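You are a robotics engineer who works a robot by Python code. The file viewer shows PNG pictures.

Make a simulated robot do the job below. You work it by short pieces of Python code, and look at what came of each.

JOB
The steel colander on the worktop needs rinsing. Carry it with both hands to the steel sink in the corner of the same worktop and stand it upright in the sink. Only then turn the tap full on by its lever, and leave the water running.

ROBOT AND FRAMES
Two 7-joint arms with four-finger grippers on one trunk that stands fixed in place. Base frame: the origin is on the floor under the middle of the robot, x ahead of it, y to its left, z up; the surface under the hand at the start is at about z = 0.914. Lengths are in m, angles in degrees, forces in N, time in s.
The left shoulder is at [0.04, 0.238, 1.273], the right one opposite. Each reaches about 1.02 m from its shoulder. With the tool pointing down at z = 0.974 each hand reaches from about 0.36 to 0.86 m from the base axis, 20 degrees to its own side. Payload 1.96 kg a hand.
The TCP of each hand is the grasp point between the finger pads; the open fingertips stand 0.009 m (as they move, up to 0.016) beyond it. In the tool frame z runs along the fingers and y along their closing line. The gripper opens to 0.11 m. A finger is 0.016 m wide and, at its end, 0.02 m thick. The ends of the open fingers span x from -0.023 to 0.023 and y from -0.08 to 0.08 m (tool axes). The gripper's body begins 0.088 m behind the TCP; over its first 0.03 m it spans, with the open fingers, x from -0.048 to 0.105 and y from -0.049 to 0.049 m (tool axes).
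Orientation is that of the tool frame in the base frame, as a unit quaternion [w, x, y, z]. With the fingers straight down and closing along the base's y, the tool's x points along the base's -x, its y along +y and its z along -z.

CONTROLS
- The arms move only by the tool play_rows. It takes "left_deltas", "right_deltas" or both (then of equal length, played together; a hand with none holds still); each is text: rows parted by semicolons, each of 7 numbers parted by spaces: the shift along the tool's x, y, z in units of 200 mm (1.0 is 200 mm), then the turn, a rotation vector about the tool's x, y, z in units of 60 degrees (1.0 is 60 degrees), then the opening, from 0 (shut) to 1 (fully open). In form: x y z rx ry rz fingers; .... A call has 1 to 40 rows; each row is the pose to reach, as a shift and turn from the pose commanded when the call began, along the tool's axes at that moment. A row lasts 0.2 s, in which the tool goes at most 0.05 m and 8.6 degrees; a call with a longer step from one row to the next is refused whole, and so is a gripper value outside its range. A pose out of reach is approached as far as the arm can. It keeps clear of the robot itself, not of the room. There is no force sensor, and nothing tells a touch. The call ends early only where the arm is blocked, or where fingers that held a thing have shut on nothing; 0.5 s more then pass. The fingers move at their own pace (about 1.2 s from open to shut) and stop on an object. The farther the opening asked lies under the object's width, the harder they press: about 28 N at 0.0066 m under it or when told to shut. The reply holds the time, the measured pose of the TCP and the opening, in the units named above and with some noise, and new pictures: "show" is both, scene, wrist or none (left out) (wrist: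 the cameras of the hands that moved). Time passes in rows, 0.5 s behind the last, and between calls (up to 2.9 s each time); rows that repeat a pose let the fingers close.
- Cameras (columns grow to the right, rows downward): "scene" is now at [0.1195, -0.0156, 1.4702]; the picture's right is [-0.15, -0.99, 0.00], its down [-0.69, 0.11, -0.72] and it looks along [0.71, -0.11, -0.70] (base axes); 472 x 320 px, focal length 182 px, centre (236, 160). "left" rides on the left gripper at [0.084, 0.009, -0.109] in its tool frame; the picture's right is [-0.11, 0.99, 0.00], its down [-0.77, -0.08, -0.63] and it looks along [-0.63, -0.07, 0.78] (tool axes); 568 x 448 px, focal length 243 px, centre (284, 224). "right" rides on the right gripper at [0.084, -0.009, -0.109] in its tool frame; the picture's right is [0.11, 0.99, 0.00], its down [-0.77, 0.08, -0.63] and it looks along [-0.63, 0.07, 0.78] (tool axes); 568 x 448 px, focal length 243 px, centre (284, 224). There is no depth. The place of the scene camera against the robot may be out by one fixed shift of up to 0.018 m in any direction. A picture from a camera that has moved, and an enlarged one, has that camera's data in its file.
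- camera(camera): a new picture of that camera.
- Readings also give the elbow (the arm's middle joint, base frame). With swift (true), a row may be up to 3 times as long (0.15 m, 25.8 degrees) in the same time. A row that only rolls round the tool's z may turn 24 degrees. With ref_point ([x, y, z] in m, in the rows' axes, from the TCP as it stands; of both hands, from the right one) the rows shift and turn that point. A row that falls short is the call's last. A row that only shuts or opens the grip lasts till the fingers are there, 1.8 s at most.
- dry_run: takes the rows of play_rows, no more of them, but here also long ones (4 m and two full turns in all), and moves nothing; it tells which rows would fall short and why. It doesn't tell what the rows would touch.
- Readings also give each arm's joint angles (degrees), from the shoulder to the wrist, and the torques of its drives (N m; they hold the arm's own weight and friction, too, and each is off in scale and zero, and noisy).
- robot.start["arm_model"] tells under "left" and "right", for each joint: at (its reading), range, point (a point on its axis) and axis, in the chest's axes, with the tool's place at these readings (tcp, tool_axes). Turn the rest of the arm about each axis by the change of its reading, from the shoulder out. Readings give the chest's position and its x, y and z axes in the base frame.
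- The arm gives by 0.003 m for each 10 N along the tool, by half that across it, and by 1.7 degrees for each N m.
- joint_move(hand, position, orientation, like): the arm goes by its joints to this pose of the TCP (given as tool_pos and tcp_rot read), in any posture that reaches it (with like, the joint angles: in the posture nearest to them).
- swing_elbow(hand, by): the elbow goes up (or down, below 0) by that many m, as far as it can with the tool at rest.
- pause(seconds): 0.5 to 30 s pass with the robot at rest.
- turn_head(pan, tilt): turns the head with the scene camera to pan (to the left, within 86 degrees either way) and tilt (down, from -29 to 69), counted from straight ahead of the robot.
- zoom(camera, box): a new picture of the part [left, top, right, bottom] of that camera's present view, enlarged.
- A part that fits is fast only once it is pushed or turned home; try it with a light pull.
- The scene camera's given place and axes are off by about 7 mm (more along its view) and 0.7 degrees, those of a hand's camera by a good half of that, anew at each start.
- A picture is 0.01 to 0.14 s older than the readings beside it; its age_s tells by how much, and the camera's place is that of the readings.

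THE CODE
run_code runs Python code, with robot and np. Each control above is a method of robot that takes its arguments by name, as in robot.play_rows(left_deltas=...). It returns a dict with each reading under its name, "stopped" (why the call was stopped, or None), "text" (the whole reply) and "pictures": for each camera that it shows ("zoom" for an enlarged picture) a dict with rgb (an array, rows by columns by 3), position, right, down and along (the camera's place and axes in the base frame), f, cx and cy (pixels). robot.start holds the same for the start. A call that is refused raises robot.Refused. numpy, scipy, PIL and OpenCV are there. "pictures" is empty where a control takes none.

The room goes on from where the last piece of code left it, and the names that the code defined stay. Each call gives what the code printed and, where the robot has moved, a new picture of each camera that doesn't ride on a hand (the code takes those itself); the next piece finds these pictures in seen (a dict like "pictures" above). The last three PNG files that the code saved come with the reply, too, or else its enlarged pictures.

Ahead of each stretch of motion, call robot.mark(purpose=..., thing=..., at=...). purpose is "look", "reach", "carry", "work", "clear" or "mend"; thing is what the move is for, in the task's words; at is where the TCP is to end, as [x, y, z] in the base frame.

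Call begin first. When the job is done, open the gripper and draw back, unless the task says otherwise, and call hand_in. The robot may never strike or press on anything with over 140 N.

Request:
begin()

```text
The code runs in /workdir/runs/start0.
time: 0.0
left_tool_pos: [0.3982, 0.2009, 1.2066]
left_tcp_rot: [0.0, -0.037, 0.999, 0.0]
left_width: 0.1101
left_joint angles: [95.9, 44.4, -66.5, 131.2, -119.6, 137.0, -136.5]
left_joint torques: [16.5, -1.94, 6.3, -1.92, 0.05, -0.08, 0.01]
left_elbow: [0.373, 0.5265, 1.32]
right_tool_pos: [0.4295, -0.1237, 1.1798]
right_tcp_rot: [0.0, -0.035, 0.999, 0.001]
right_width: 0.1099
right_joint angles: [97.3, 34.1, -75.3, 125.5, -118.7, 126.8, -135.1]
right_joint torques: [35.35, 0.58, 5.05, -2.9, 0.34, 0.11, 0.47]
right_elbow: [0.4193, -0.4594, 1.3305]
chest position: [-0.001, -0.0002, 1.2737]
chest axes: [[1.0, 0.0, 0.0], [0.0, 1.0, 0.0], [0.0, 0.0, 1.0]]
head pan, tilt: [-8.9, 44.3]
at 0 s; pictures: scene
```

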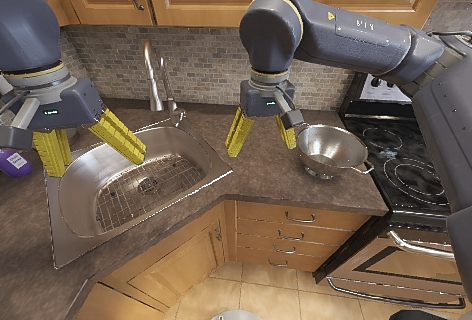

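```python
import json
from PIL import Image
print({k:v for k,v in robot.start.items() if k not in('pictures',)})
def save(p,name,s=1):
    im=Image.fromarray(np.asarray(p['rgb']).astype(np.uint8))
    if s!=1: im=im.resize((int(im.width*s),int(im.height*s)),Image.LANCZOS)
    im.save(name)
def meta(p): return {k:(np.round(v,4).tolist() if not isinstance(v,str) else v) for k,v in p.items() if k!='rgb'}
S0=robot.start['pictures']['scene']; print(meta(S0))
zc=robot.zoom(camera='scene',box=[280,105,390,190])['pictures']['zoom']; print(meta(zc),zc['rgb'].shape); save(zc,'zc.png')
zt=robot.zoom(camera='scene',box=[110,30,230,140])['pictures']['zoom']; print(meta(zt),zt['rgb'].shape); save(zt,'zt.png')
za=robot.zoom(camera='scene',box=[0,0,472,320])['pictures']['zoom']; print(meta(za),za['rgb'].shape); save(za,'za.png')
```

```text
{'stopped': None, 'text': 'time: 0.0\nleft_tool_pos: [0.3982, 0.2009, 1.2066]\nleft_tcp_rot: [0.0, -0.037, 0.999, 0.0]\nleft_width: 0.1101\nleft_joint angles: [95.9, 44.4, -66.5, 131.2, -119.6, 137.0, -136.5]\nleft_joint torques: [16.5, -1.94, 6.3, -1.92, 0.05, -0.08, 0.01]\nleft_elbow: [0.373, 0.5265, 1.32]\nright_tool_pos: [0.4295, -0.1237, 1.1798]\nright_tcp_rot: [0.0, -0.035, 0.999, 0.001]\nright_width: 0.1099\nright_joint angles: [97.3, 34.1, -75.3, 125.5, -118.7, 126.8, -135.1]\nright_joint torques: [35.35, 0.58, 5.05, -2.9, 0.34, 0.11, 0.47]\nright_elbow: [0.4193, -0.4594, 1.3305]\nchest position: [-0.001, -0.0002, 1.2737]\nchest axes: [[1.0, 0.0, 0.0], [0.0, 1.0, 0.0], [0.0, 0.0, 1.0]]\nhead pan, tilt: [-8.9, 44.3]', 'time': 0.0, 'left_tool_pos': [0.3982, 0.2009, 1.2066], 'left_tcp_rot': [0.0, -0.037, 0.999, 0.0], 'left_width': 0.1101, 'left_joint angles': [95.9, 44.4, -66.5, 131.2, -119.6, 137.0, -136.5], 'left_joint torques': [16.5, -1.94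, 6.3, -1.92, 0.05, -0.08, 0.01], 'left_elbow': [0.373, 0.5265, 1.32], 'right_tool_pos': [0.4295, -0.1237, 1.1798], 'right_tcp_rot': [0.0, -0.035, 0.999, 0.001], 'right_width': 0.1099, 'right_joint angles': [97.3, 34.1, -75.3, 125.5, -118.7, 126.8, -135.1], 'right_joint torques': [35.35, 0.58, 5.05, -2.9, 0.34, 0.11, 0.47], 'right_elbow': [0.4193, -0.4594, 1.3305], 'chest position': [-0.001, -0.0002, 1.2737], 'chest axes': [[1.0, 0.0, 0.0], [0.0, 1.0, 0.0], [0.0, 0.0, 1.0]], 'head pan, tilt': [-8.9, 44.3], 'arm_model': {'left': {'at': [95.92, 44.44, -66.5, 131.21, -119.56, 137.03, -136.46], 'range': [[-66.0, 170.0], [-23.0, 147.0], [-147.0, 147.0], [2.0, 144.0], [-164.0, 164.0], [-164.0, 164.0], [-172.0, 172.0]], 'point': [[0.04, 0.1611, 0.0], [0.04, 0.2383, 0.0], [0.1343, 0.3313, 0.0098], [0.374, 0.5265, 0.0479], [0.4027, 0.4248, 0.0928], [0.3984, 0.202, 0.1628], [0.3984, 0.202, 0.1078]], 'axis': [[0.0, -1.0, 0.0], [-0.1031, 0.0, 0.9947], [-0.7101, -0.7002, -0.0736], [0.3723, -0.2847, -0.8834], [0.0183, 0.9539, -0.2997], [0.5491, 0.6706, 0.4988], [0.0009, 0.0013, 1.0]], 'slides': [False, False, False, False, False, False, False], 'tcp': [0.3982, 0.2017, -0.0651], 'tool_axes': [[-0.9973, -0.0736, 0.001], [-0.0736, 0.9973, -0.0012], [-0.0009, -0.0013, -1.0]]}, 'right': {'at': [97.29, 34.07, -75.26, 125.52, -118.75, 126.78, -135.09], 'range': [[-66.0, 170.0], [-23.0, 147.0], [-147.0, 147.0], [2.0, 144.0], [-164.0, 164.0], [-164.0, 164.0], [-172.0, 172.0]], 'point': [[0.04, -0.1611, 0.0], [0.04, -0.2383, 0.0], [0.1491, -0.3127, 0.014], [0.4203, -0.4597, 0.0571], [0.4448, -0.352, 0.0881], [0.4294, -0.1237, 0.1349], [0.4293, -0.1236, 0.0799]], 'axis': [[0.0, -1.0, 0.0], [0.1269, 0.0, -0.9919], [0.8216, -0.5603, 0.1051], [-0.2641, -0.2108, 0.9412], [-0.0662, 0.9775, 0.2003], [-0.6536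, 0.5695, -0.4984], [-0.0014, 0.0015, -1.0]], 'slides': [False, False, False, False, False, False, False], 'tcp': [0.4291, -0.1233, -0.0929], 'tool_axes': [[-0.9975, -0.0702, 0.0013], [-0.0702, 0.9975, 0.0016], [-0.0014, 0.0015, -1.0]]}}}
{'position': [0.1195, -0.0156, 1.4702], 'right': [-0.1548, -0.9879, 0.0], 'down': [-0.6895, 0.108, -0.7162], 'along': [0.7076, -0.1109, -0.6979], 'f': 182.2, 'cx': 236.0, 'cy': 160.0, 'age_s': 0.036}
{'position': [0.1195, -0.0156, 1.4702], 'right': [-0.1548, -0.9879, 0.0], 'down': [-0.6895, 0.108, -0.7162], 'along': [0.7076, -0.1109, -0.6979], 'f': 686.0, 'cx': -136.7, 'cy': 207.1, 'age_s': 0.036} (320, 472, 3)
{'position': [0.1195, -0.0156, 1.4702], 'right': [-0.1548, -0.9879, 0.0], 'down': [-0.6895, 0.108, -0.7162], 'along': [0.7076, -0.1109, -0.6979], 'f': 530.1, 'cx': 428.0, 'cy': 378.2, 'age_s': 0.036} (320, 472, 3)
{'position': [0.1195, -0.0156, 1.4702], 'right': [-0.1548, -0.9879, 0.0], 'down': [-0.6895, 0.108, -0.7162], 'along': [0.7076, -0.1109, -0.6979], 'f': 182.2, 'cx': 236.0, 'cy': 160.0, 'age_s': 0.036} (320, 472, 3)
at 0 s; pictures: zc.png, zt.png, za.png
```

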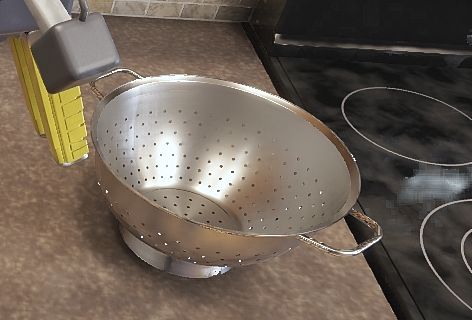

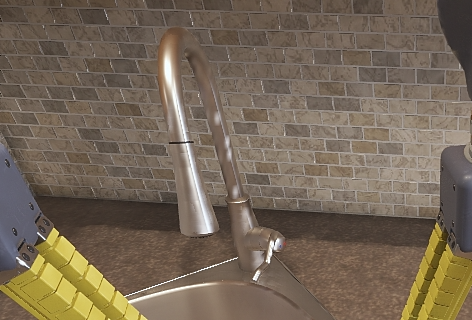

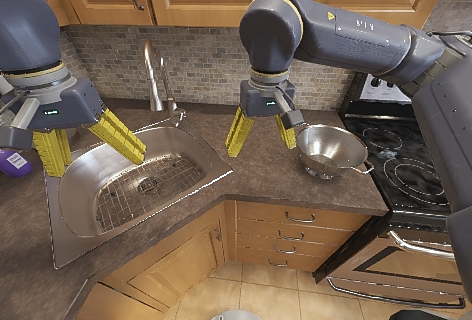

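```python
L0=robot.camera(camera='left')['pictures']['left']; R0=robot.camera(camera='right')['pictures']['right']
print(meta(L0),meta(R0)); save(L0,'L0.png',2); save(R0,'R0.png',2)
zl=robot.zoom(camera='scene',box=[155,90,205,135])['pictures']['zoom']; print(meta(zl)); save(zl,'zl.png',2)
```

```text
{'position': [0.3139, 0.2049, 1.3184], 'right': [0.0325, 0.9995, -0.0013], 'down': [0.7767, -0.0245, 0.6295], 'along': [0.6291, -0.0214, -0.7771], 'f': 242.8, 'cx': 284.0, 'cy': 224.0, 'age_s': 0.028} {'position': [0.3468, -0.1375, 1.2891], 'right': [-0.1756, 0.9845, -0.0009], 'down': [0.7654, 0.1371, 0.6287], 'along': [0.6191, 0.1098, -0.7776], 'f': 242.8, 'cx': 284.0, 'cy': 224.0, 'age_s': 0.023}
{'position': [0.1195, -0.0156, 1.4702], 'right': [-0.1548, -0.9879, 0.0], 'down': [-0.6895, 0.108, -0.7162], 'along': [0.7076, -0.1109, -0.6979], 'f': 1295.8, 'cx': 634.2, 'cy': 497.8, 'age_s': 0.036}
at 0 s; pictures: L0.png, R0.png, zl.png
```

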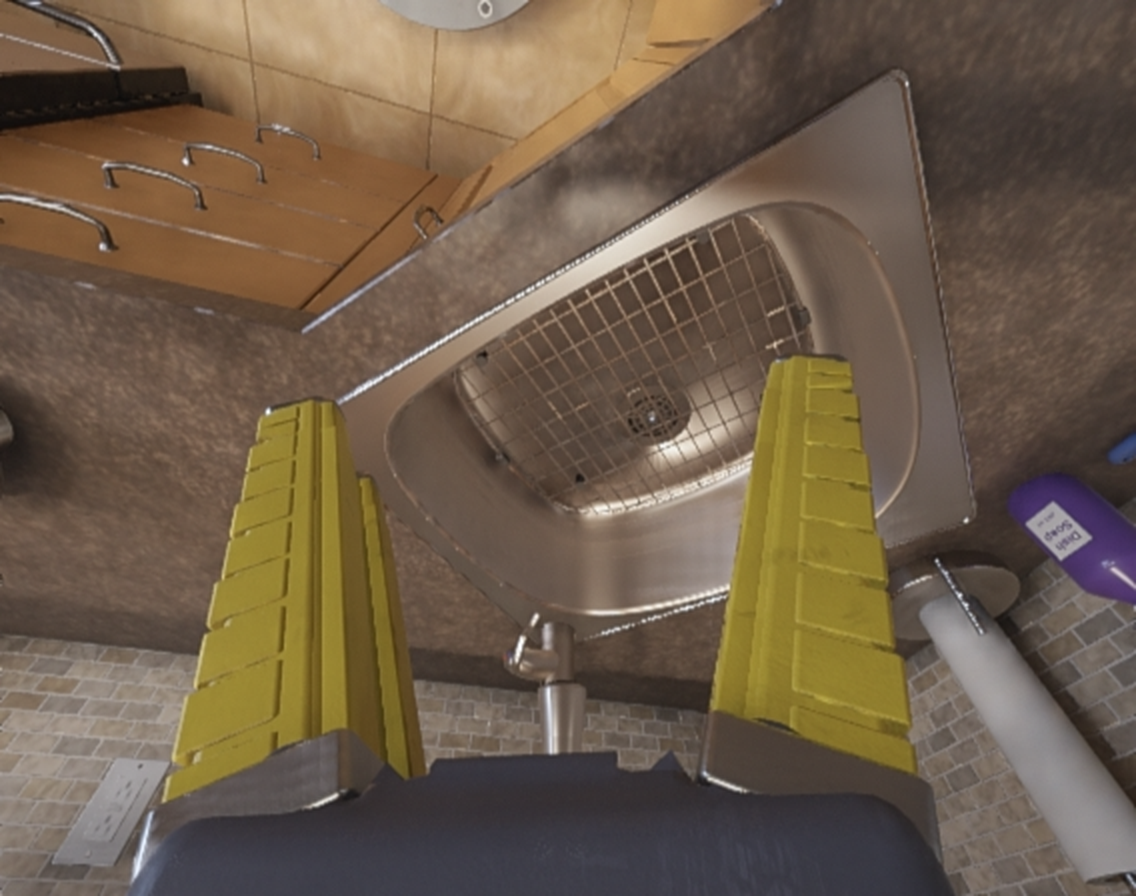

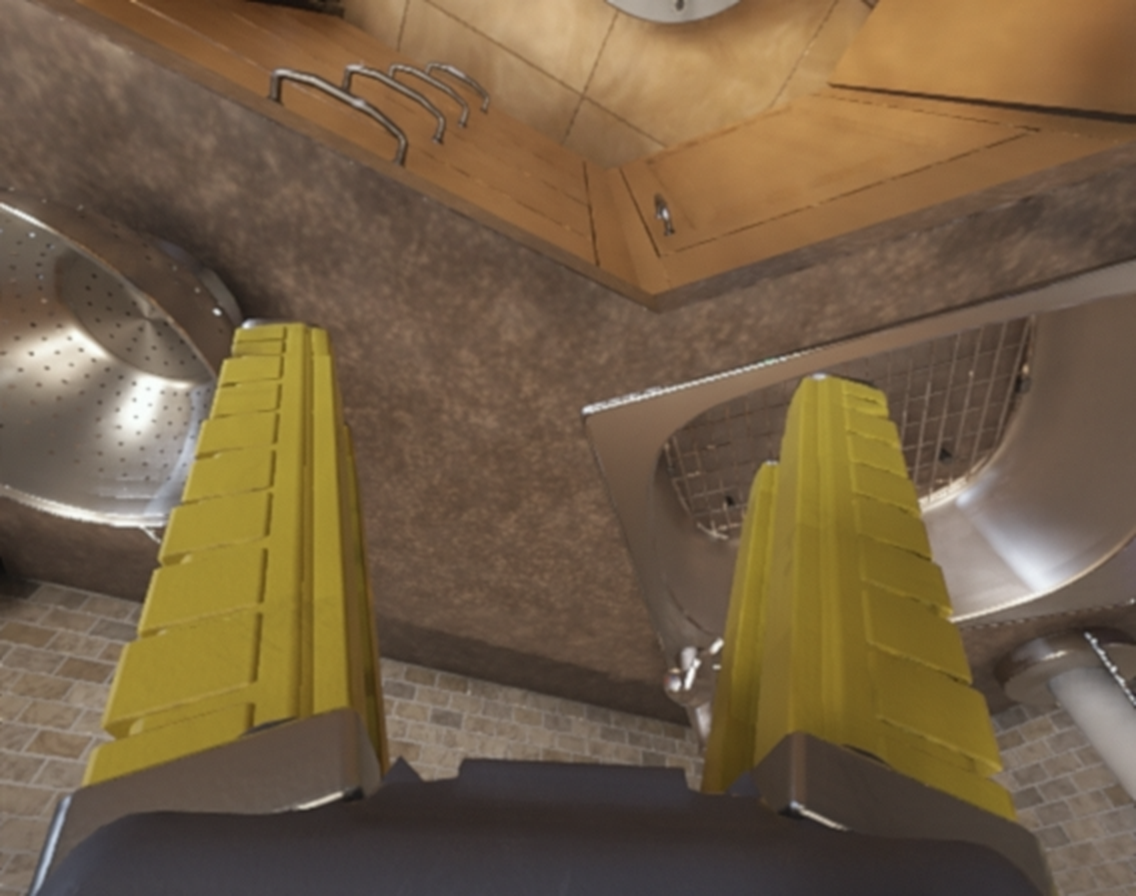

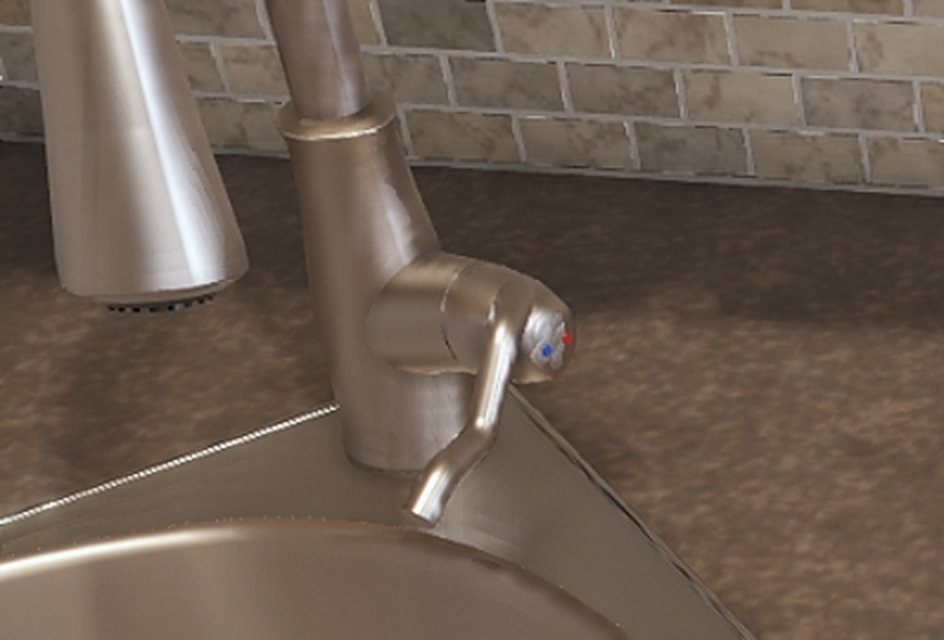

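```python
def ray(p,u,v):
    d=np.array(p['along'])+np.array(p['right'])*(u-p['cx'])/p['f']+np.array(p['down'])*(v-p['cy'])/p['f']
    return np.array(p['position'],float),d/np.linalg.norm(d)
def onz(p,u,v,z):
    o,d=ray(p,u,v); return o+d*(z-o[2])/d[2]
def proj(p,X):
    X=np.asarray(X,float)-np.array(p['position']); z=X@np.array(p['along'])
    return np.stack([p['cx']+p['f']*(X@np.array(p['right']))/z,p['cy']+p['f']*(X@np.array(p['down']))/z],-1)
def tri(*obs):
    A=np.zeros((3,3));b=np.zeros(3);rs=[]
    for p,u,v in obs:
        o,d=ray(p,u,v);M=np.eye(3)-np.outer(d,d);A+=M;b+=M@o;rs.append((o,M))
    X=np.linalg.solve(A,b); return X.round(4),[round(float(np.linalg.norm(M@(X-o))),4) for o,M in rs]
np.set_printoptions(precision=4,suppress=True)
print('sink corner FR',tri((S0,233,171),(R0,585/2,411/2)), onz(S0,233,171,.914),onz(R0,585/2,411/2,.914))
print('sink corner FL',tri((S0,55,268),(L0,902/2,70/2)), onz(S0,55,268,.914),onz(L0,902/2,70/2,.914))
print('sink BL',onz(L0,972/2,520/2,.914))
print('drain',tri((S0,147,184),(L0,652/2,417/2)))
print('counter corner',tri((S0,224,194),(L0,303/2,331/2),(R0,655/2,311/2)))
for u,v in [(387,440),(400,405),(450,365),(600,282),(750,207),(800,203),(860,235),(900,310),(917,420),(905,490),(880,515),(720,592),(600,614),(540,600),(470,555),(410,495)]:
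    print((u,v),onz(L0,u/2,v/2,.914))
zs=robot.zoom(camera='scene',box=[40,110,240,270])['pictures']['zoom']; save(zs,'zs.png',2)
zLt=robot.zoom(camera='left',box=[230,285,330,385])['pictures']['zoom']; save(zLt,'zLt.png',2)
zRt=robot.zoom(camera='right',box=[300,295,390,385])['pictures']['zoom']; save(zRt,'zRt.png',2)
```

```text
sink corner FR (array([ 0.5771, -0.0797,  0.9554]), [0.006, 0.006]) [ 0.6212 -0.0817  0.914 ] [ 0.5988 -0.0767  0.914 ]
sink corner FL (array([0.3244, 0.3989, 0.9668]), [0.0044, 0.0044]) [0.3438 0.4475 0.914 ] [0.3288 0.4234 0.914 ]
sink BL [0.7694 0.6811 0.914 ]
drain (array([0.6633, 0.2926, 0.8397]), [0.0061, 0.0061])
counter corner (array([ 0.4967, -0.0364,  0.9226]), [0.0096, 0.0022, 0.0087])
(387, 440) [0.6244 0.0027 0.914 ]
(400, 405) [0.5807 0.0276 0.914 ]
(450, 365) [0.5373 0.086  0.914 ]
(600, 282) [0.4629 0.2264 0.914 ]
(750, 207) [0.4088 0.3405 0.914 ]
(800, 203) [0.4072 0.3779 0.914 ]
(860, 235) [0.4321 0.4314 0.914 ]
(900, 310) [0.4959 0.4876 0.914 ]
(917, 420) [0.6157 0.5517 0.914 ]
(905, 490) [0.7157 0.5794 0.914 ]
(880, 515) [0.757  0.5662 0.914 ]
(720, 592) [0.9091 0.3994 0.914 ]
(600, 614) [0.9592 0.2309 0.914 ]
(540, 600) [0.9208 0.1444 0.914 ]
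(470, 555) [0.8169 0.0601 0.914 ]
(410, 495) [0.7058 0.0077 0.914 ]
at 0 s; pictures: zs.png, zLt.png, zRt.png
```

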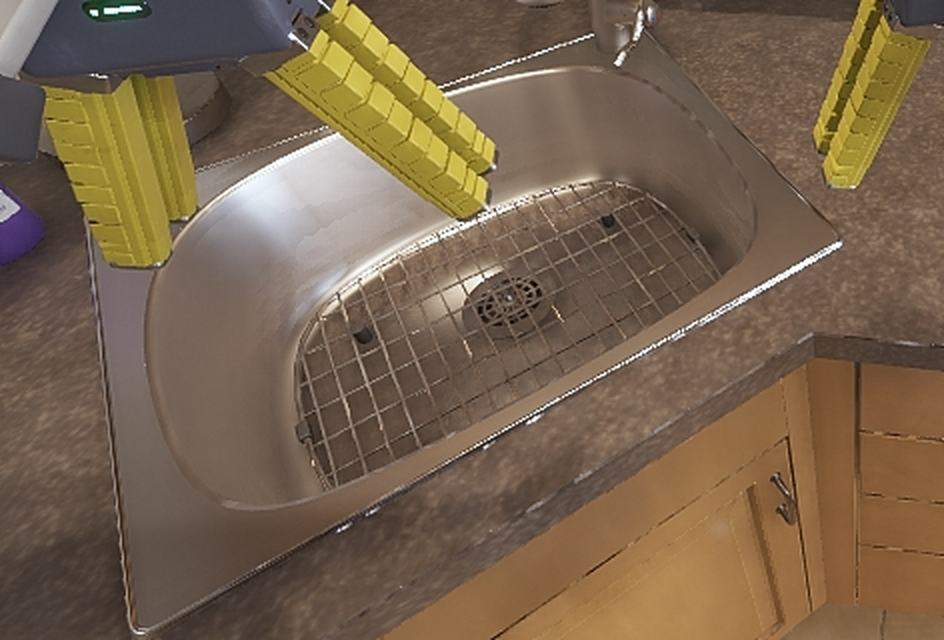

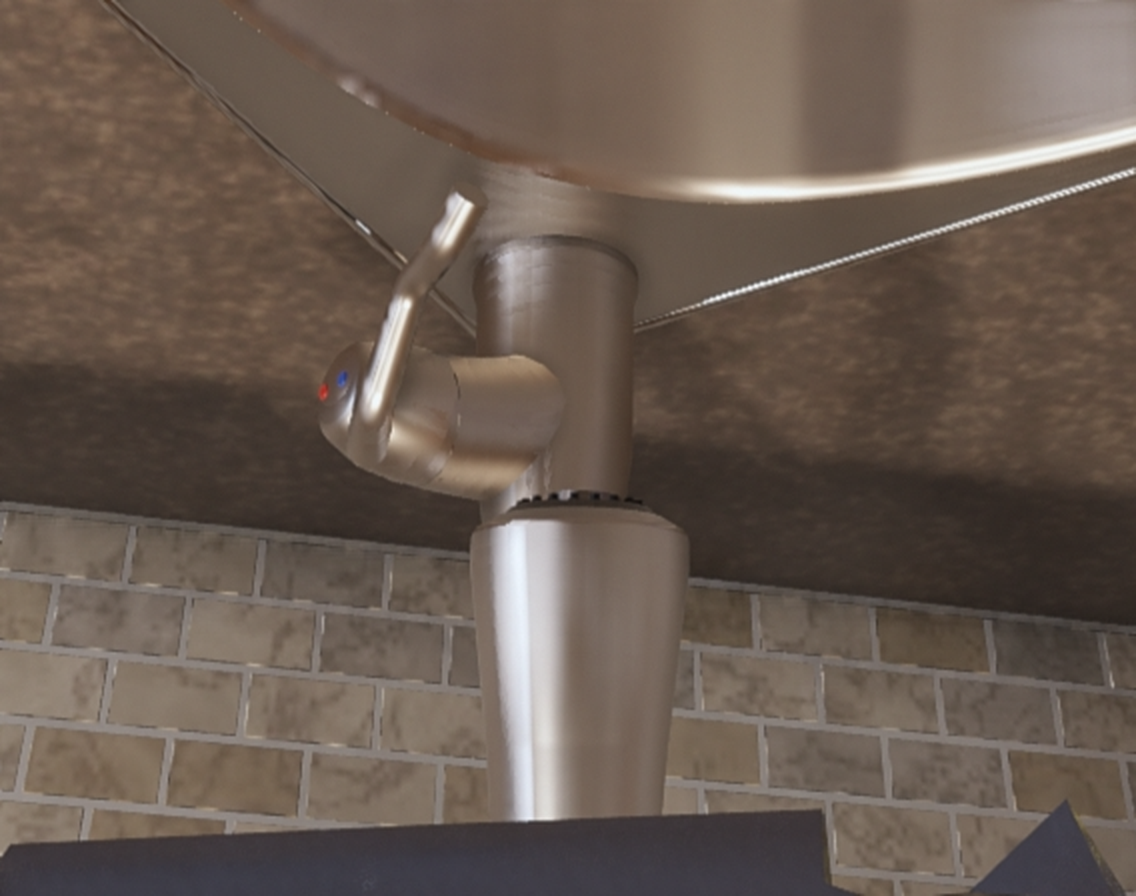

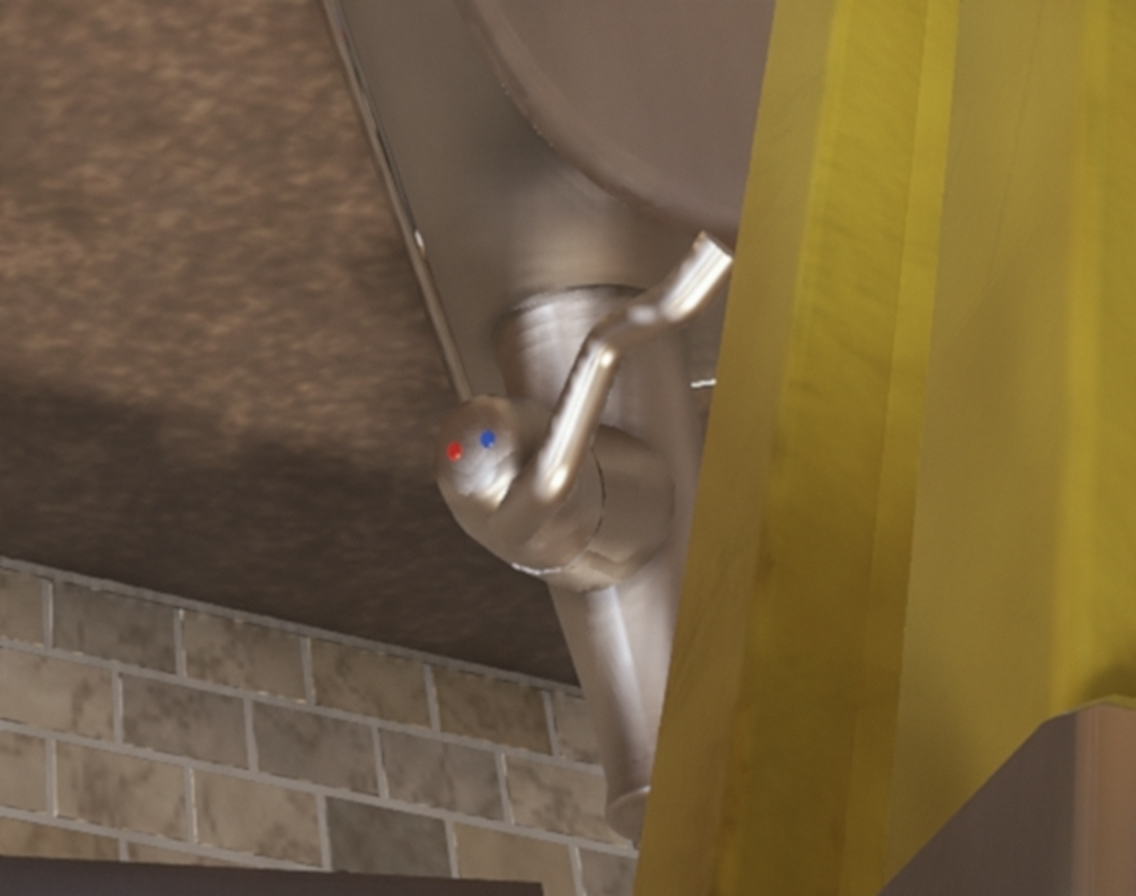

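```python
zRc=robot.zoom(camera='right',box=[0,85,200,285])['pictures']['zoom']; save(zRc,'zRc.png',2)
zRs=robot.zoom(camera='right',box=[270,120,530,300])['pictures']['zoom']; save(zRs,'zRs.png',2)
zLs=robot.zoom(camera='left',box=[140,20,480,290])['pictures']['zoom']; save(zLs,'zLs.png',2)
print('red',tri((zl,567/2,339/2),(zLt,323/2,392/2),(zRt,454/2,451/2)),tri((zLt,323/2,392/2),(zRt,454/2,451/2)))
print('blue',tri((zl,547/2,351/2),(zLt,343/2,379/2),(zRt,487/2,439/2)),tri((zLt,343/2,379/2),(zRt,487/2,439/2)))
print('tip',tri((zl,420/2,518/2),(zLt,467/2,195/2),(zRt,718/2,245/2)),tri((zLt,467/2,195/2),(zRt,718/2,245/2)))
print('cc',tri((L0,303/2,331/2),(R0,655/2,311/2)))
print('foot',tri((L0,579/2,479/2),(R0,729/2,500/2)))
```

```text
red (array([0.9496, 0.1002, 0.9922]), [0.0124, 0.0075, 0.0049]) (array([0.9438, 0.0993, 0.9882]), [0.0012, 0.0012])
blue (array([0.9427, 0.1069, 0.9919]), [0.0126, 0.0075, 0.0051]) (array([0.9369, 0.1061, 0.9878]), [0.0012, 0.0012])
tip (array([0.8727, 0.1483, 0.9738]), [0.0126, 0.0067, 0.006]) (array([0.8686, 0.1473, 0.969 ]), [0.0003, 0.0003])
cc (array([ 0.4961, -0.0396,  0.9132]), [0.0028, 0.0028])
foot (array([0.8355, 0.2046, 0.7508]), [0.0013, 0.0013])
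at 0 s; pictures: zRc.png, zRs.png, zLs.png
```

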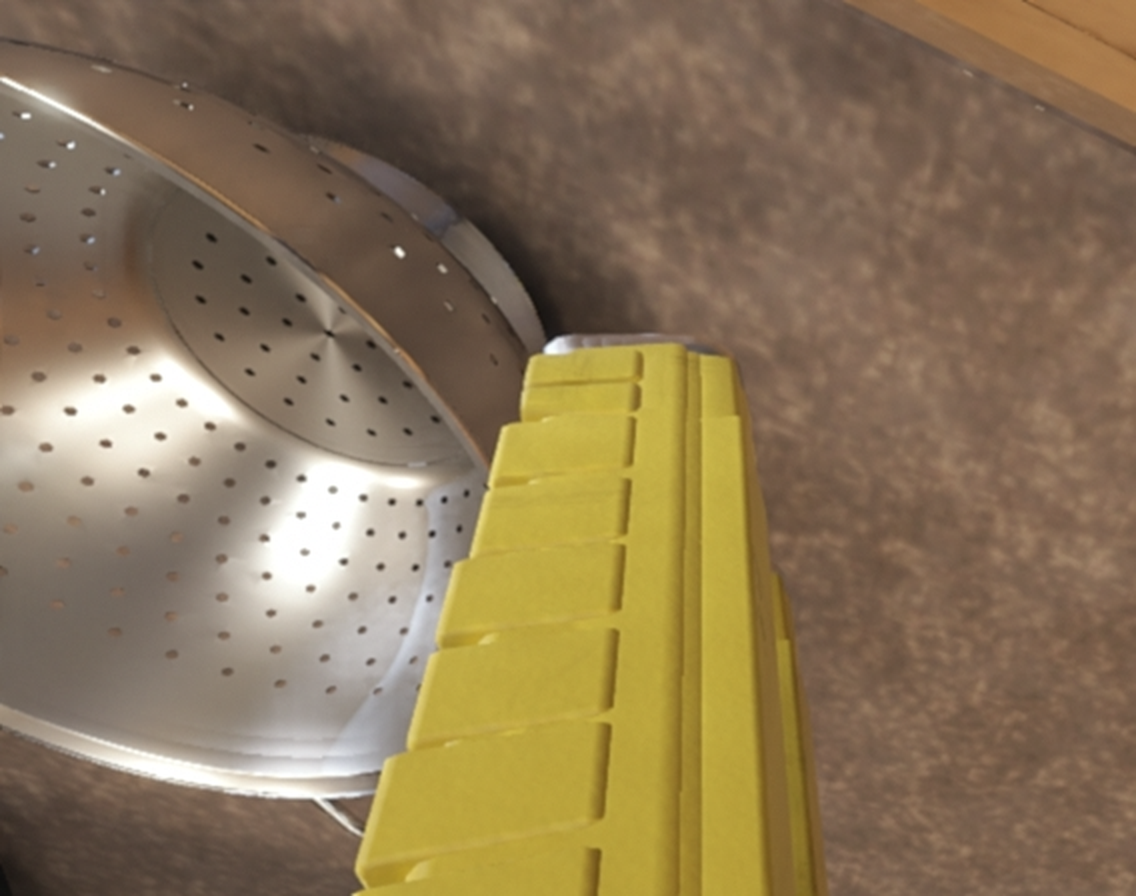

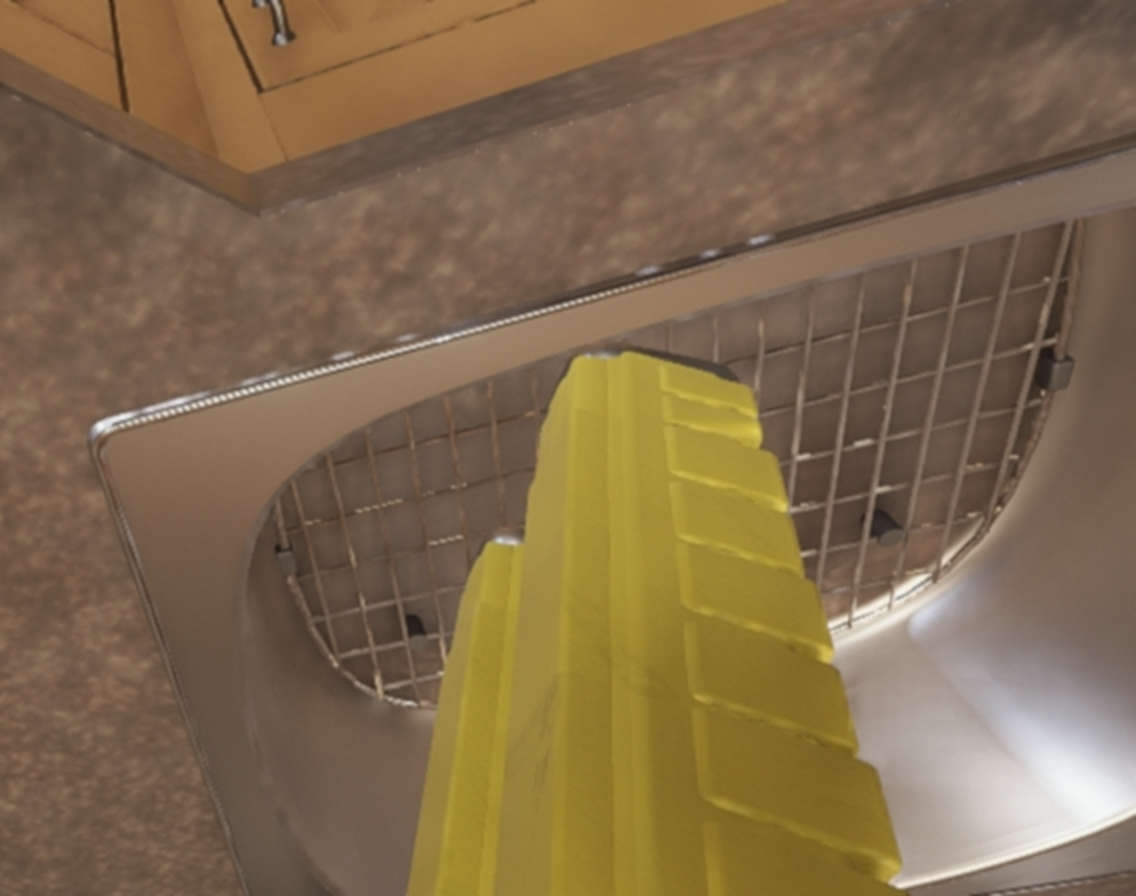

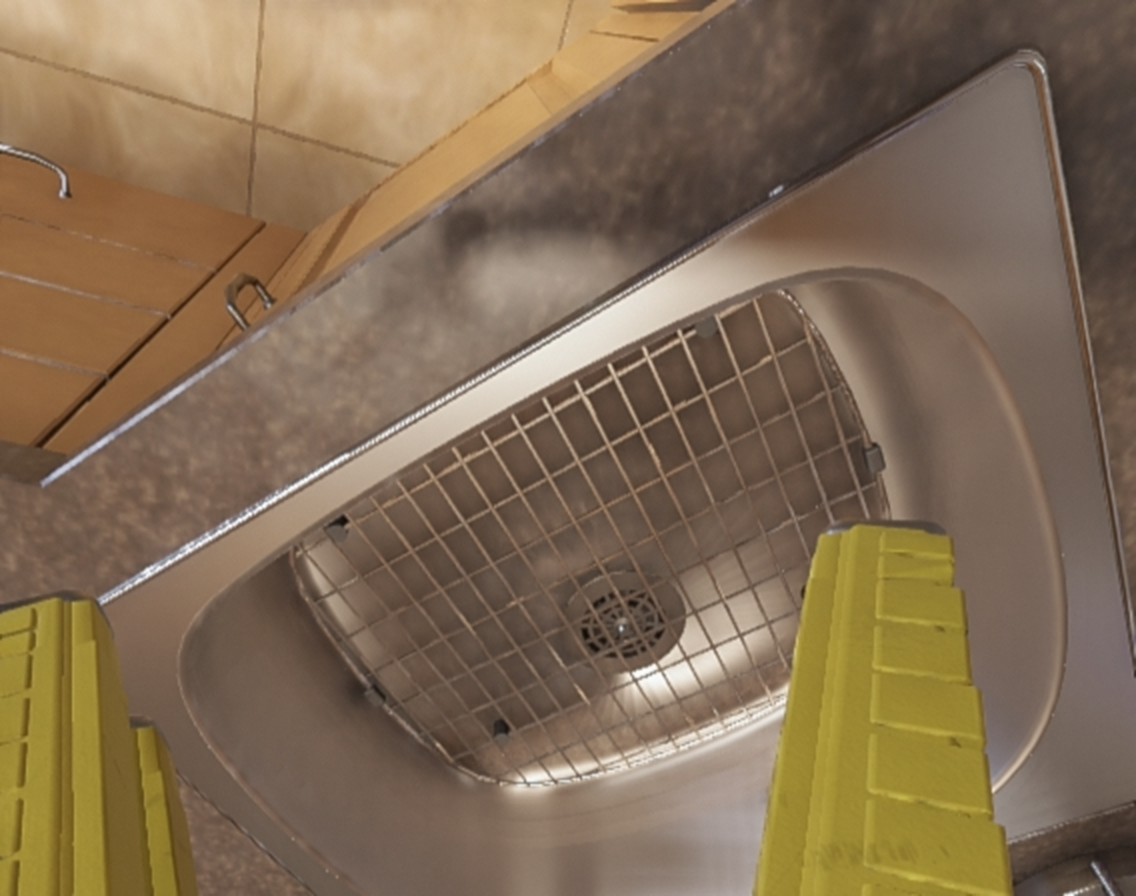

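```python
from scipy.optimize import least_squares
from scipy.spatial.transform import Rotation as Rot, Slerp
def corr(p,c):
    # c: shift (cam axes), rot (cam axes)
    M=np.array([p['right'],p['down'],p['along']],float).T
    u,_,vt=np.linalg.svd(M);M=u@vt
    M2=M@Rot.from_rotvec(c[3:6]).as_matrix()
    q=dict(p);q['position']=np.array(p['position'])+M@c[:3];q['right'],q['down'],q['along']=M2.T;return q
PTS={
'red':([('s',zl,567,339),('l',zLt,323,392),('r',zRt,454,451)],None),
'blue':([('s',zl,547,351),('l',zLt,343,379),('r',zRt,487,439)],None),
'tip':([('s',zl,420,518),('l',zLt,467,195),('r',zRt,718,245)],None),
'drain':([('s',zs,509,298),('l',zLs,622,626)],None),
'FR':([('s',zs,842,243),('r',zRs,93,428)],.916),
'FL':([('s',zs,133,636),('l',zLs,1037,52)],.916),
'cc':([('s',zs,815,334),('l',zLs,43,486),('r',zRs,260,215)],.914),
'footR':([('s',zs,607,219),('l',zLs,501,733),('r',zRs,416,636)],None),
'footL':([('s',zs,362,334),('r',zRs,887,530)],None),
'clipL':([('s',zs,305,432),('l',zLs,874,458),('r',zRs,1056,371)],None),
'clipR':([('s',zs,692,235),('l',zLs,373,696),('r',zRs,286,560)],None),
}
def BA(PTS):
    names=list(PTS)
    X0=np.array([tri(*[(p,u/2,v/2) for c,p,u,v in PTS[n][0]])[0] for n in names])
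    def res(x):
        C={'s':x[:6],'l':x[6:12],'r':x[12:18]};X=x[18:].reshape(-1,3);r=[]
        for n,P in zip(names,X):
            for c,p,u,v in PTS[n][0]:
                s=max(1.0,p['f']*0.0015)
                r+=list((proj(corr(p,C[c]),P)-[u/2,v/2])/s)
            if PTS[n][1]: r.append((P[2]-PTS[n][1])/.002)
        r+=list(x[:3]/.012)+list(x[3:6]/np.radians(.6))
        for k in(6,12): r+=list(x[k:k+3]/.003)+list(x[k+3:k+6]/np.radians(.35))
        return np.array(r)
    s=least_squares(res,np.r_[np.zeros(18),X0.ravel()]);x=s.x
    print('cost',s.cost,len(s.fun),len(x))
    return {'s':x[:6],'l':x[6:12],'r':x[12:18]},dict(zip(names,x[18:].reshape(-1,3)))
C,P3=BA(PTS)
for k in C: print(k,C[k][:3],np.degrees(C[k][3:]))
for k in P3: print(k,P3[k])
save(zc,'zc2.png',2.5)
zh1=robot.zoom(camera='scene',box=[345,148,385,182])['pictures']['zoom']; save(zh1,'zh1.png',2)
zh2=robot.zoom(camera='scene',box=[285,112,325,145])['pictures']['zoom']; save(zh2,'zh2.png',2)
```

```text
cost 8.089728379439116 79 51
s [0.0023 0.0157 0.0087] [-0.0639  0.1574  0.0141]
l [ 0.0007 -0.0019 -0.0033] [-0.0946 -0.0729  0.1471]
r [-0.0014  0.002   0.0032] [ 0.1656 -0.2215 -0.0632]
red [0.9496 0.097  0.9847]
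blue [0.9429 0.1038 0.9842]
tip [0.8753 0.1458 0.9644]
drain [0.7248 0.3132 0.7452]
FR [ 0.5996 -0.0821  0.9157]
FL [0.3274 0.4248 0.9165]
cc [ 0.4967 -0.0399  0.9142]
footR [0.8453 0.2054 0.7495]
footL [0.6962 0.4706 0.7509]
clipL [0.5702 0.4864 0.7537]
clipR [0.7872 0.089  0.7568]
at 0 s; pictures: zc2.png, zh1.png, zh2.png
```

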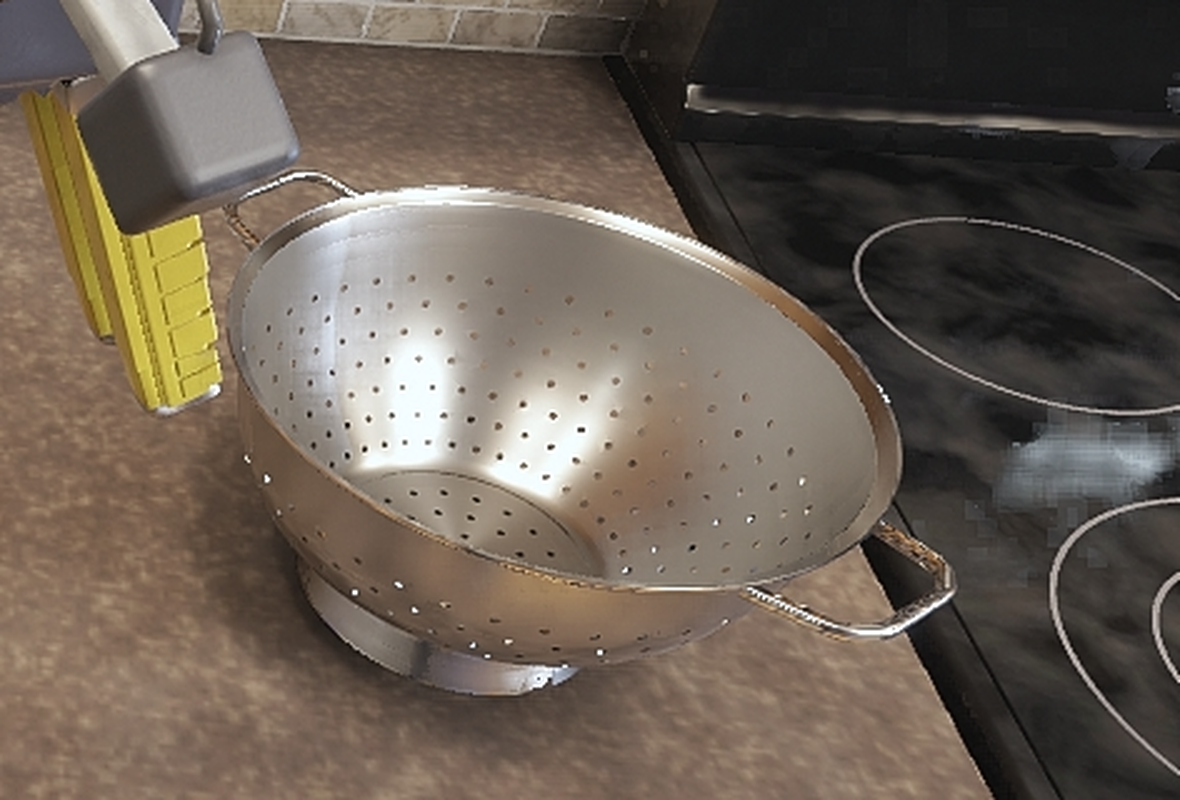

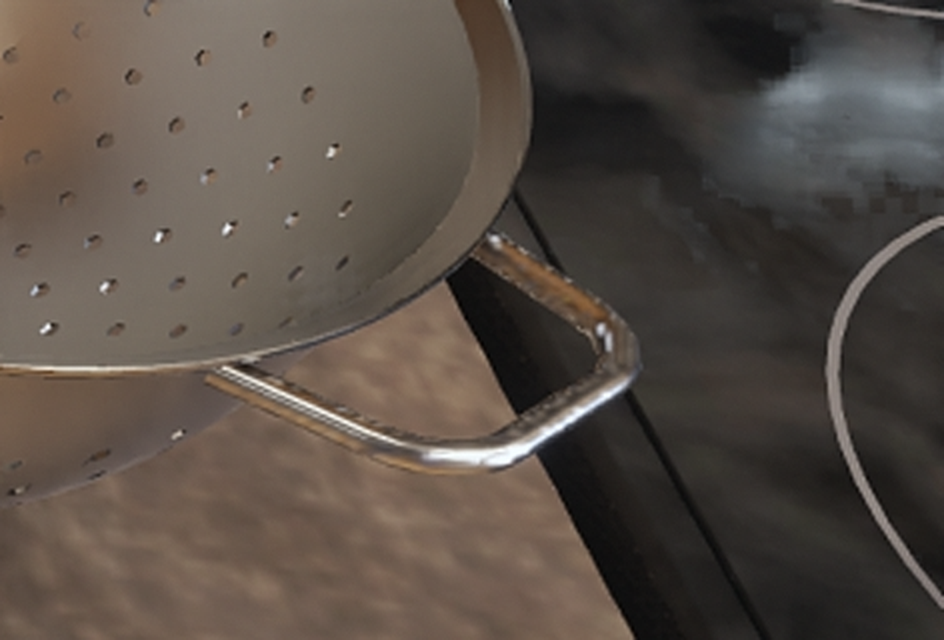

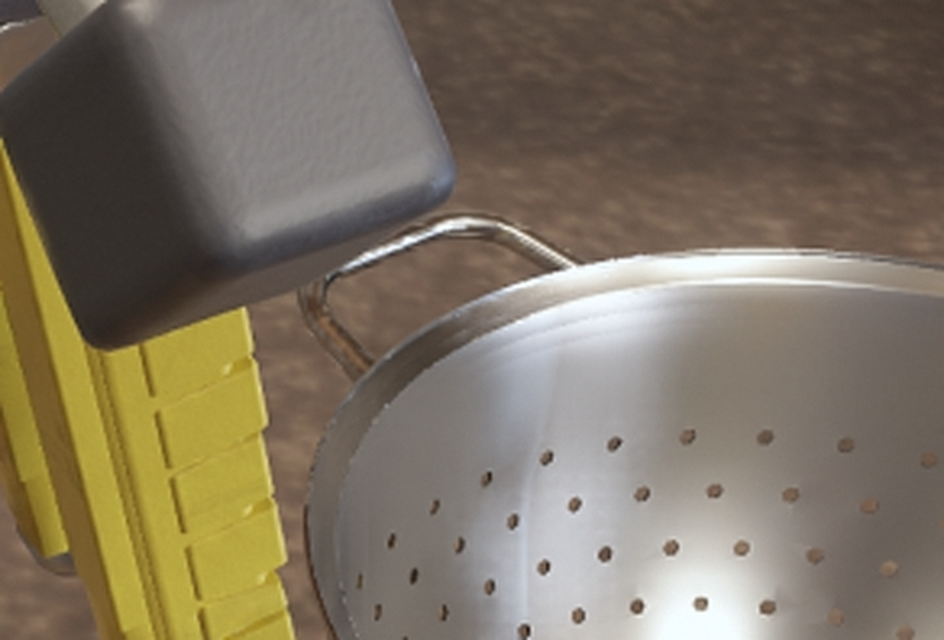

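```python
cs=lambda p:corr(p,C['s']); cl=lambda p:corr(p,C['l']); cr=lambda p:corr(p,C['r'])
rimS=[(227,320),(240,270),(290,222),(360,195),(450,186),(550,197),(650,223),(750,268),(830,325),(885,395),(903,460),(890,510),(850,549),(790,576),(740,587),(660,591),(560,580),(460,549),(370,505),(290,440),(245,380)]
rimR=[(0,79),(100,128),(200,187),(300,260),(400,352),(470,445),(0,728),(100,765),(200,789),(300,798),(360,797)]
footS=[(300,590),(325,628),(370,660),(430,685),(490,696),(540,691)]
footR=[(320,138),(380,160),(440,196),(500,256),(535,310)]
def rs(x):
    r=[np.hypot(*(onz(cs(zc),u/2.5,v/2.5,x[2])[:2]-x[:2]))-x[3] for u,v in rimS]
    r+=[np.hypot(*(onz(cr(zRc),u/2,v/2,x[2])[:2]-x[:2]))-x[3] for u,v in rimR]
    r+=[np.hypot(*(onz(cs(zc),u/2.5,v/2.5,.915)[:2]-x[:2]))-x[4] for u,v in footS]
    r+=[np.hypot(*(onz(cr(zRc),u/2,v/2,.915)[:2]-x[:2]))-x[4] for u,v in footR]
    return r
s=least_squares(rs,[.55,-.4,1.03,.12,.06]);print(s.x,s.fun)
col=s.x
for z in (col[2],col[2]-.005,col[2]-.01):
  print(z)
  for p,pts in((zh1,[(215,375),(420,455),(490,457),(555,420),(620,372),(615,325),(485,245)]),(zh2,[(365,372),(312,310),(325,278),(385,250),(445,225),(490,228),(570,268)])):
    for u,v in pts:
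        X=onz(cs(p),u/2,v/2,z);d=X[:2]-col[:2];print('  ',X,round(np.hypot(*d),4),round(np.degrees(np.arctan2(d[1],d[0])),1))
o,d=ray(cr(zRc),330/2,333/2); t=np.dot(col[:2]-o[:2],d[:2])/np.dot(d[:2],d[:2]); print('bottom centre',o+t*d)
import cv2
def top(p,z,x0=.2,x1=1.15,y0=-.7,y1=.8,s=700):
    H=int((x1-x0)*s);W=int((y1-y0)*s)
    xs=x1-np.arange(H)/s;ys=y1-np.arange(W)/s
    X=np.stack([*np.meshgrid(xs,ys,indexing='ij'),np.full((H,W),z)],-1)
    uv=proj(p,X).astype(np.float32)-.5
    im=cv2.remap(np.ascontiguousarray(p['rgb']).astype(np.uint8),uv[...,0],uv[...,1],cv2.INTER_CUBIC)
    for x in np.arange(np.ceil(x0*10)/10,x1,.1):
        r=int((x1-x)*s);cv2.line(im,(0,r),(W,r),(0,255,255),1);cv2.putText(im,'%.1f'%x,(2,r-2),0,.45,(255,255,0),1)
    for y in np.arange(np.ceil(y0*10)/10,y1,.1):
        c=int((y1-y)*s);cv2.line(im,(c,0),(c,H),(0,255,255),1);cv2.putText(im,'%.1f'%y,(c+2,12),0,.45,(255,255,0),1)
    return im
Image.fromarray(top(cs(S0),.915)).save('t1.png')
Image.fromarray(np.hstack([top(cl(L0),.915,y0=-.15),top(cl(L0),.755,y0=-.15)])).save('t2.png')
print('spout',tri((cs(zl),160/2,300/2),(cl(zLt),580/2,503/2)))
print('tap base',onz(cs(zl),400/2,474/2,.916),onz(cl(zLt),556/2,236/2,.916))
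```

```text
[ 0.5646 -0.4341  1.0382  0.12    0.063 ] [-0.0001 -0.0004 -0.0006  0.0001  0.0005 -0.0002  0.0006  0.0011  0.0011
  0.0001 -0.0001 -0.0001 -0.0008 -0.001  -0.0007 -0.0002  0.001   0.0008
  0.0009 -0.0005 -0.0006  0.0002  0.0002  0.0004  0.0005  0.0006 -0.0009
 -0.001   0.0001  0.0001 -0.0008 -0.0002  0.0009  0.0013 -0.0004 -0.0013
 -0.0007 -0.0005  0.      0.0003  0.0007 -0.0002 -0.0003]
1.0381736449698113
   [ 0.4429 -0.4349  1.0382] 0.1217 -179.7
   [ 0.4214 -0.457   1.0382] 0.145 -170.9
   [ 0.4192 -0.468   1.0382] 0.1493 -166.9
   [ 0.4249 -0.4839  1.0382] 0.1483 -160.4
   [ 0.433  -0.5019  1.0382] 0.148 -152.8
   [ 0.443  -0.5085  1.0382] 0.1426 -148.6
   [ 0.4638 -0.4995  1.0382] 0.1202 -147.0
   [ 0.654  -0.3538  1.0382] 0.1202 42.0
   [ 0.6763 -0.3518  1.0382] 0.1387 36.4
   [ 0.6869 -0.359   1.0382] 0.1435 31.6
   [ 0.6948 -0.3755  1.0382] 0.1427 24.3
   [ 0.7017 -0.3919  1.0382] 0.1435 17.1
   [ 0.6992 -0.4008  1.0382] 0.1386 13.9
   [ 0.6825 -0.4109  1.0382] 0.1201 11.2
1.0331736449698115
   [ 0.4468 -0.4399  1.0332] 0.1179 -177.2
   [ 0.4251 -0.4623  1.0332] 0.1423 -168.6
   [ 0.4229 -0.4734  1.0332] 0.1471 -164.5
   [ 0.4287 -0.4895  1.0332] 0.1468 -157.8
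   [ 0.4369 -0.5077  1.0332] 0.1474 -150.1
   [ 0.4469 -0.5144  1.0332] 0.1425 -145.7
   [ 0.468  -0.5053  1.0332] 0.12 -143.6
   [ 0.6605 -0.3578  1.0332] 0.1225 38.5
   [ 0.683  -0.3558  1.0332] 0.142 33.5
   [ 0.6938 -0.3631  1.0332] 0.1474 28.8
   [ 0.7018 -0.3798  1.0332] 0.1475 21.6
   [ 0.7088 -0.3964  1.0332] 0.1491 14.7
   [ 0.7062 -0.4054  1.0332] 0.1445 11.5
   [ 0.6893 -0.4156  1.0332] 0.1261 8.4
1.0281736449698113
   [ 0.4508 -0.445   1.0282] 0.1143 -174.6
   [ 0.4288 -0.4676  1.0282] 0.1399 -166.1
   [ 0.4266 -0.4789  1.0282] 0.1451 -162.1
   [ 0.4324 -0.4952  1.0282] 0.1456 -155.2
   [ 0.4407 -0.5136  1.0282] 0.1472 -147.3
   [ 0.4509 -0.5204  1.0282] 0.1427 -142.8
   [ 0.4722 -0.5111  1.0282] 0.1203 -140.2
   [ 0.667  -0.3619  1.0282] 0.1253 35.2
   [ 0.6898 -0.3598  1.0282] 0.1456 30.7
   [ 0.7007 -0.3672  1.0282] 0.1516 26.2
   [ 0.7088 -0.3842  1.0282] 0.1526 19.1
   [ 0.7159 -0.4009  1.0282] 0.1549 12.4
   [ 0.7133 -0.4101  1.0282] 0.1506 9.2
   [ 0.6962 -0.4204  1.0282] 0.1323 6.0
bottom centre [ 0.5638 -0.4348  0.9317]
spout (array([0.8002, 0.183 , 1.0898]), [0.0001, 0.0001])
tap base [0.9826 0.172  0.916 ] [0.9785 0.1657 0.916 ]
at 0 s; pictures: t1.png, t2.png
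```

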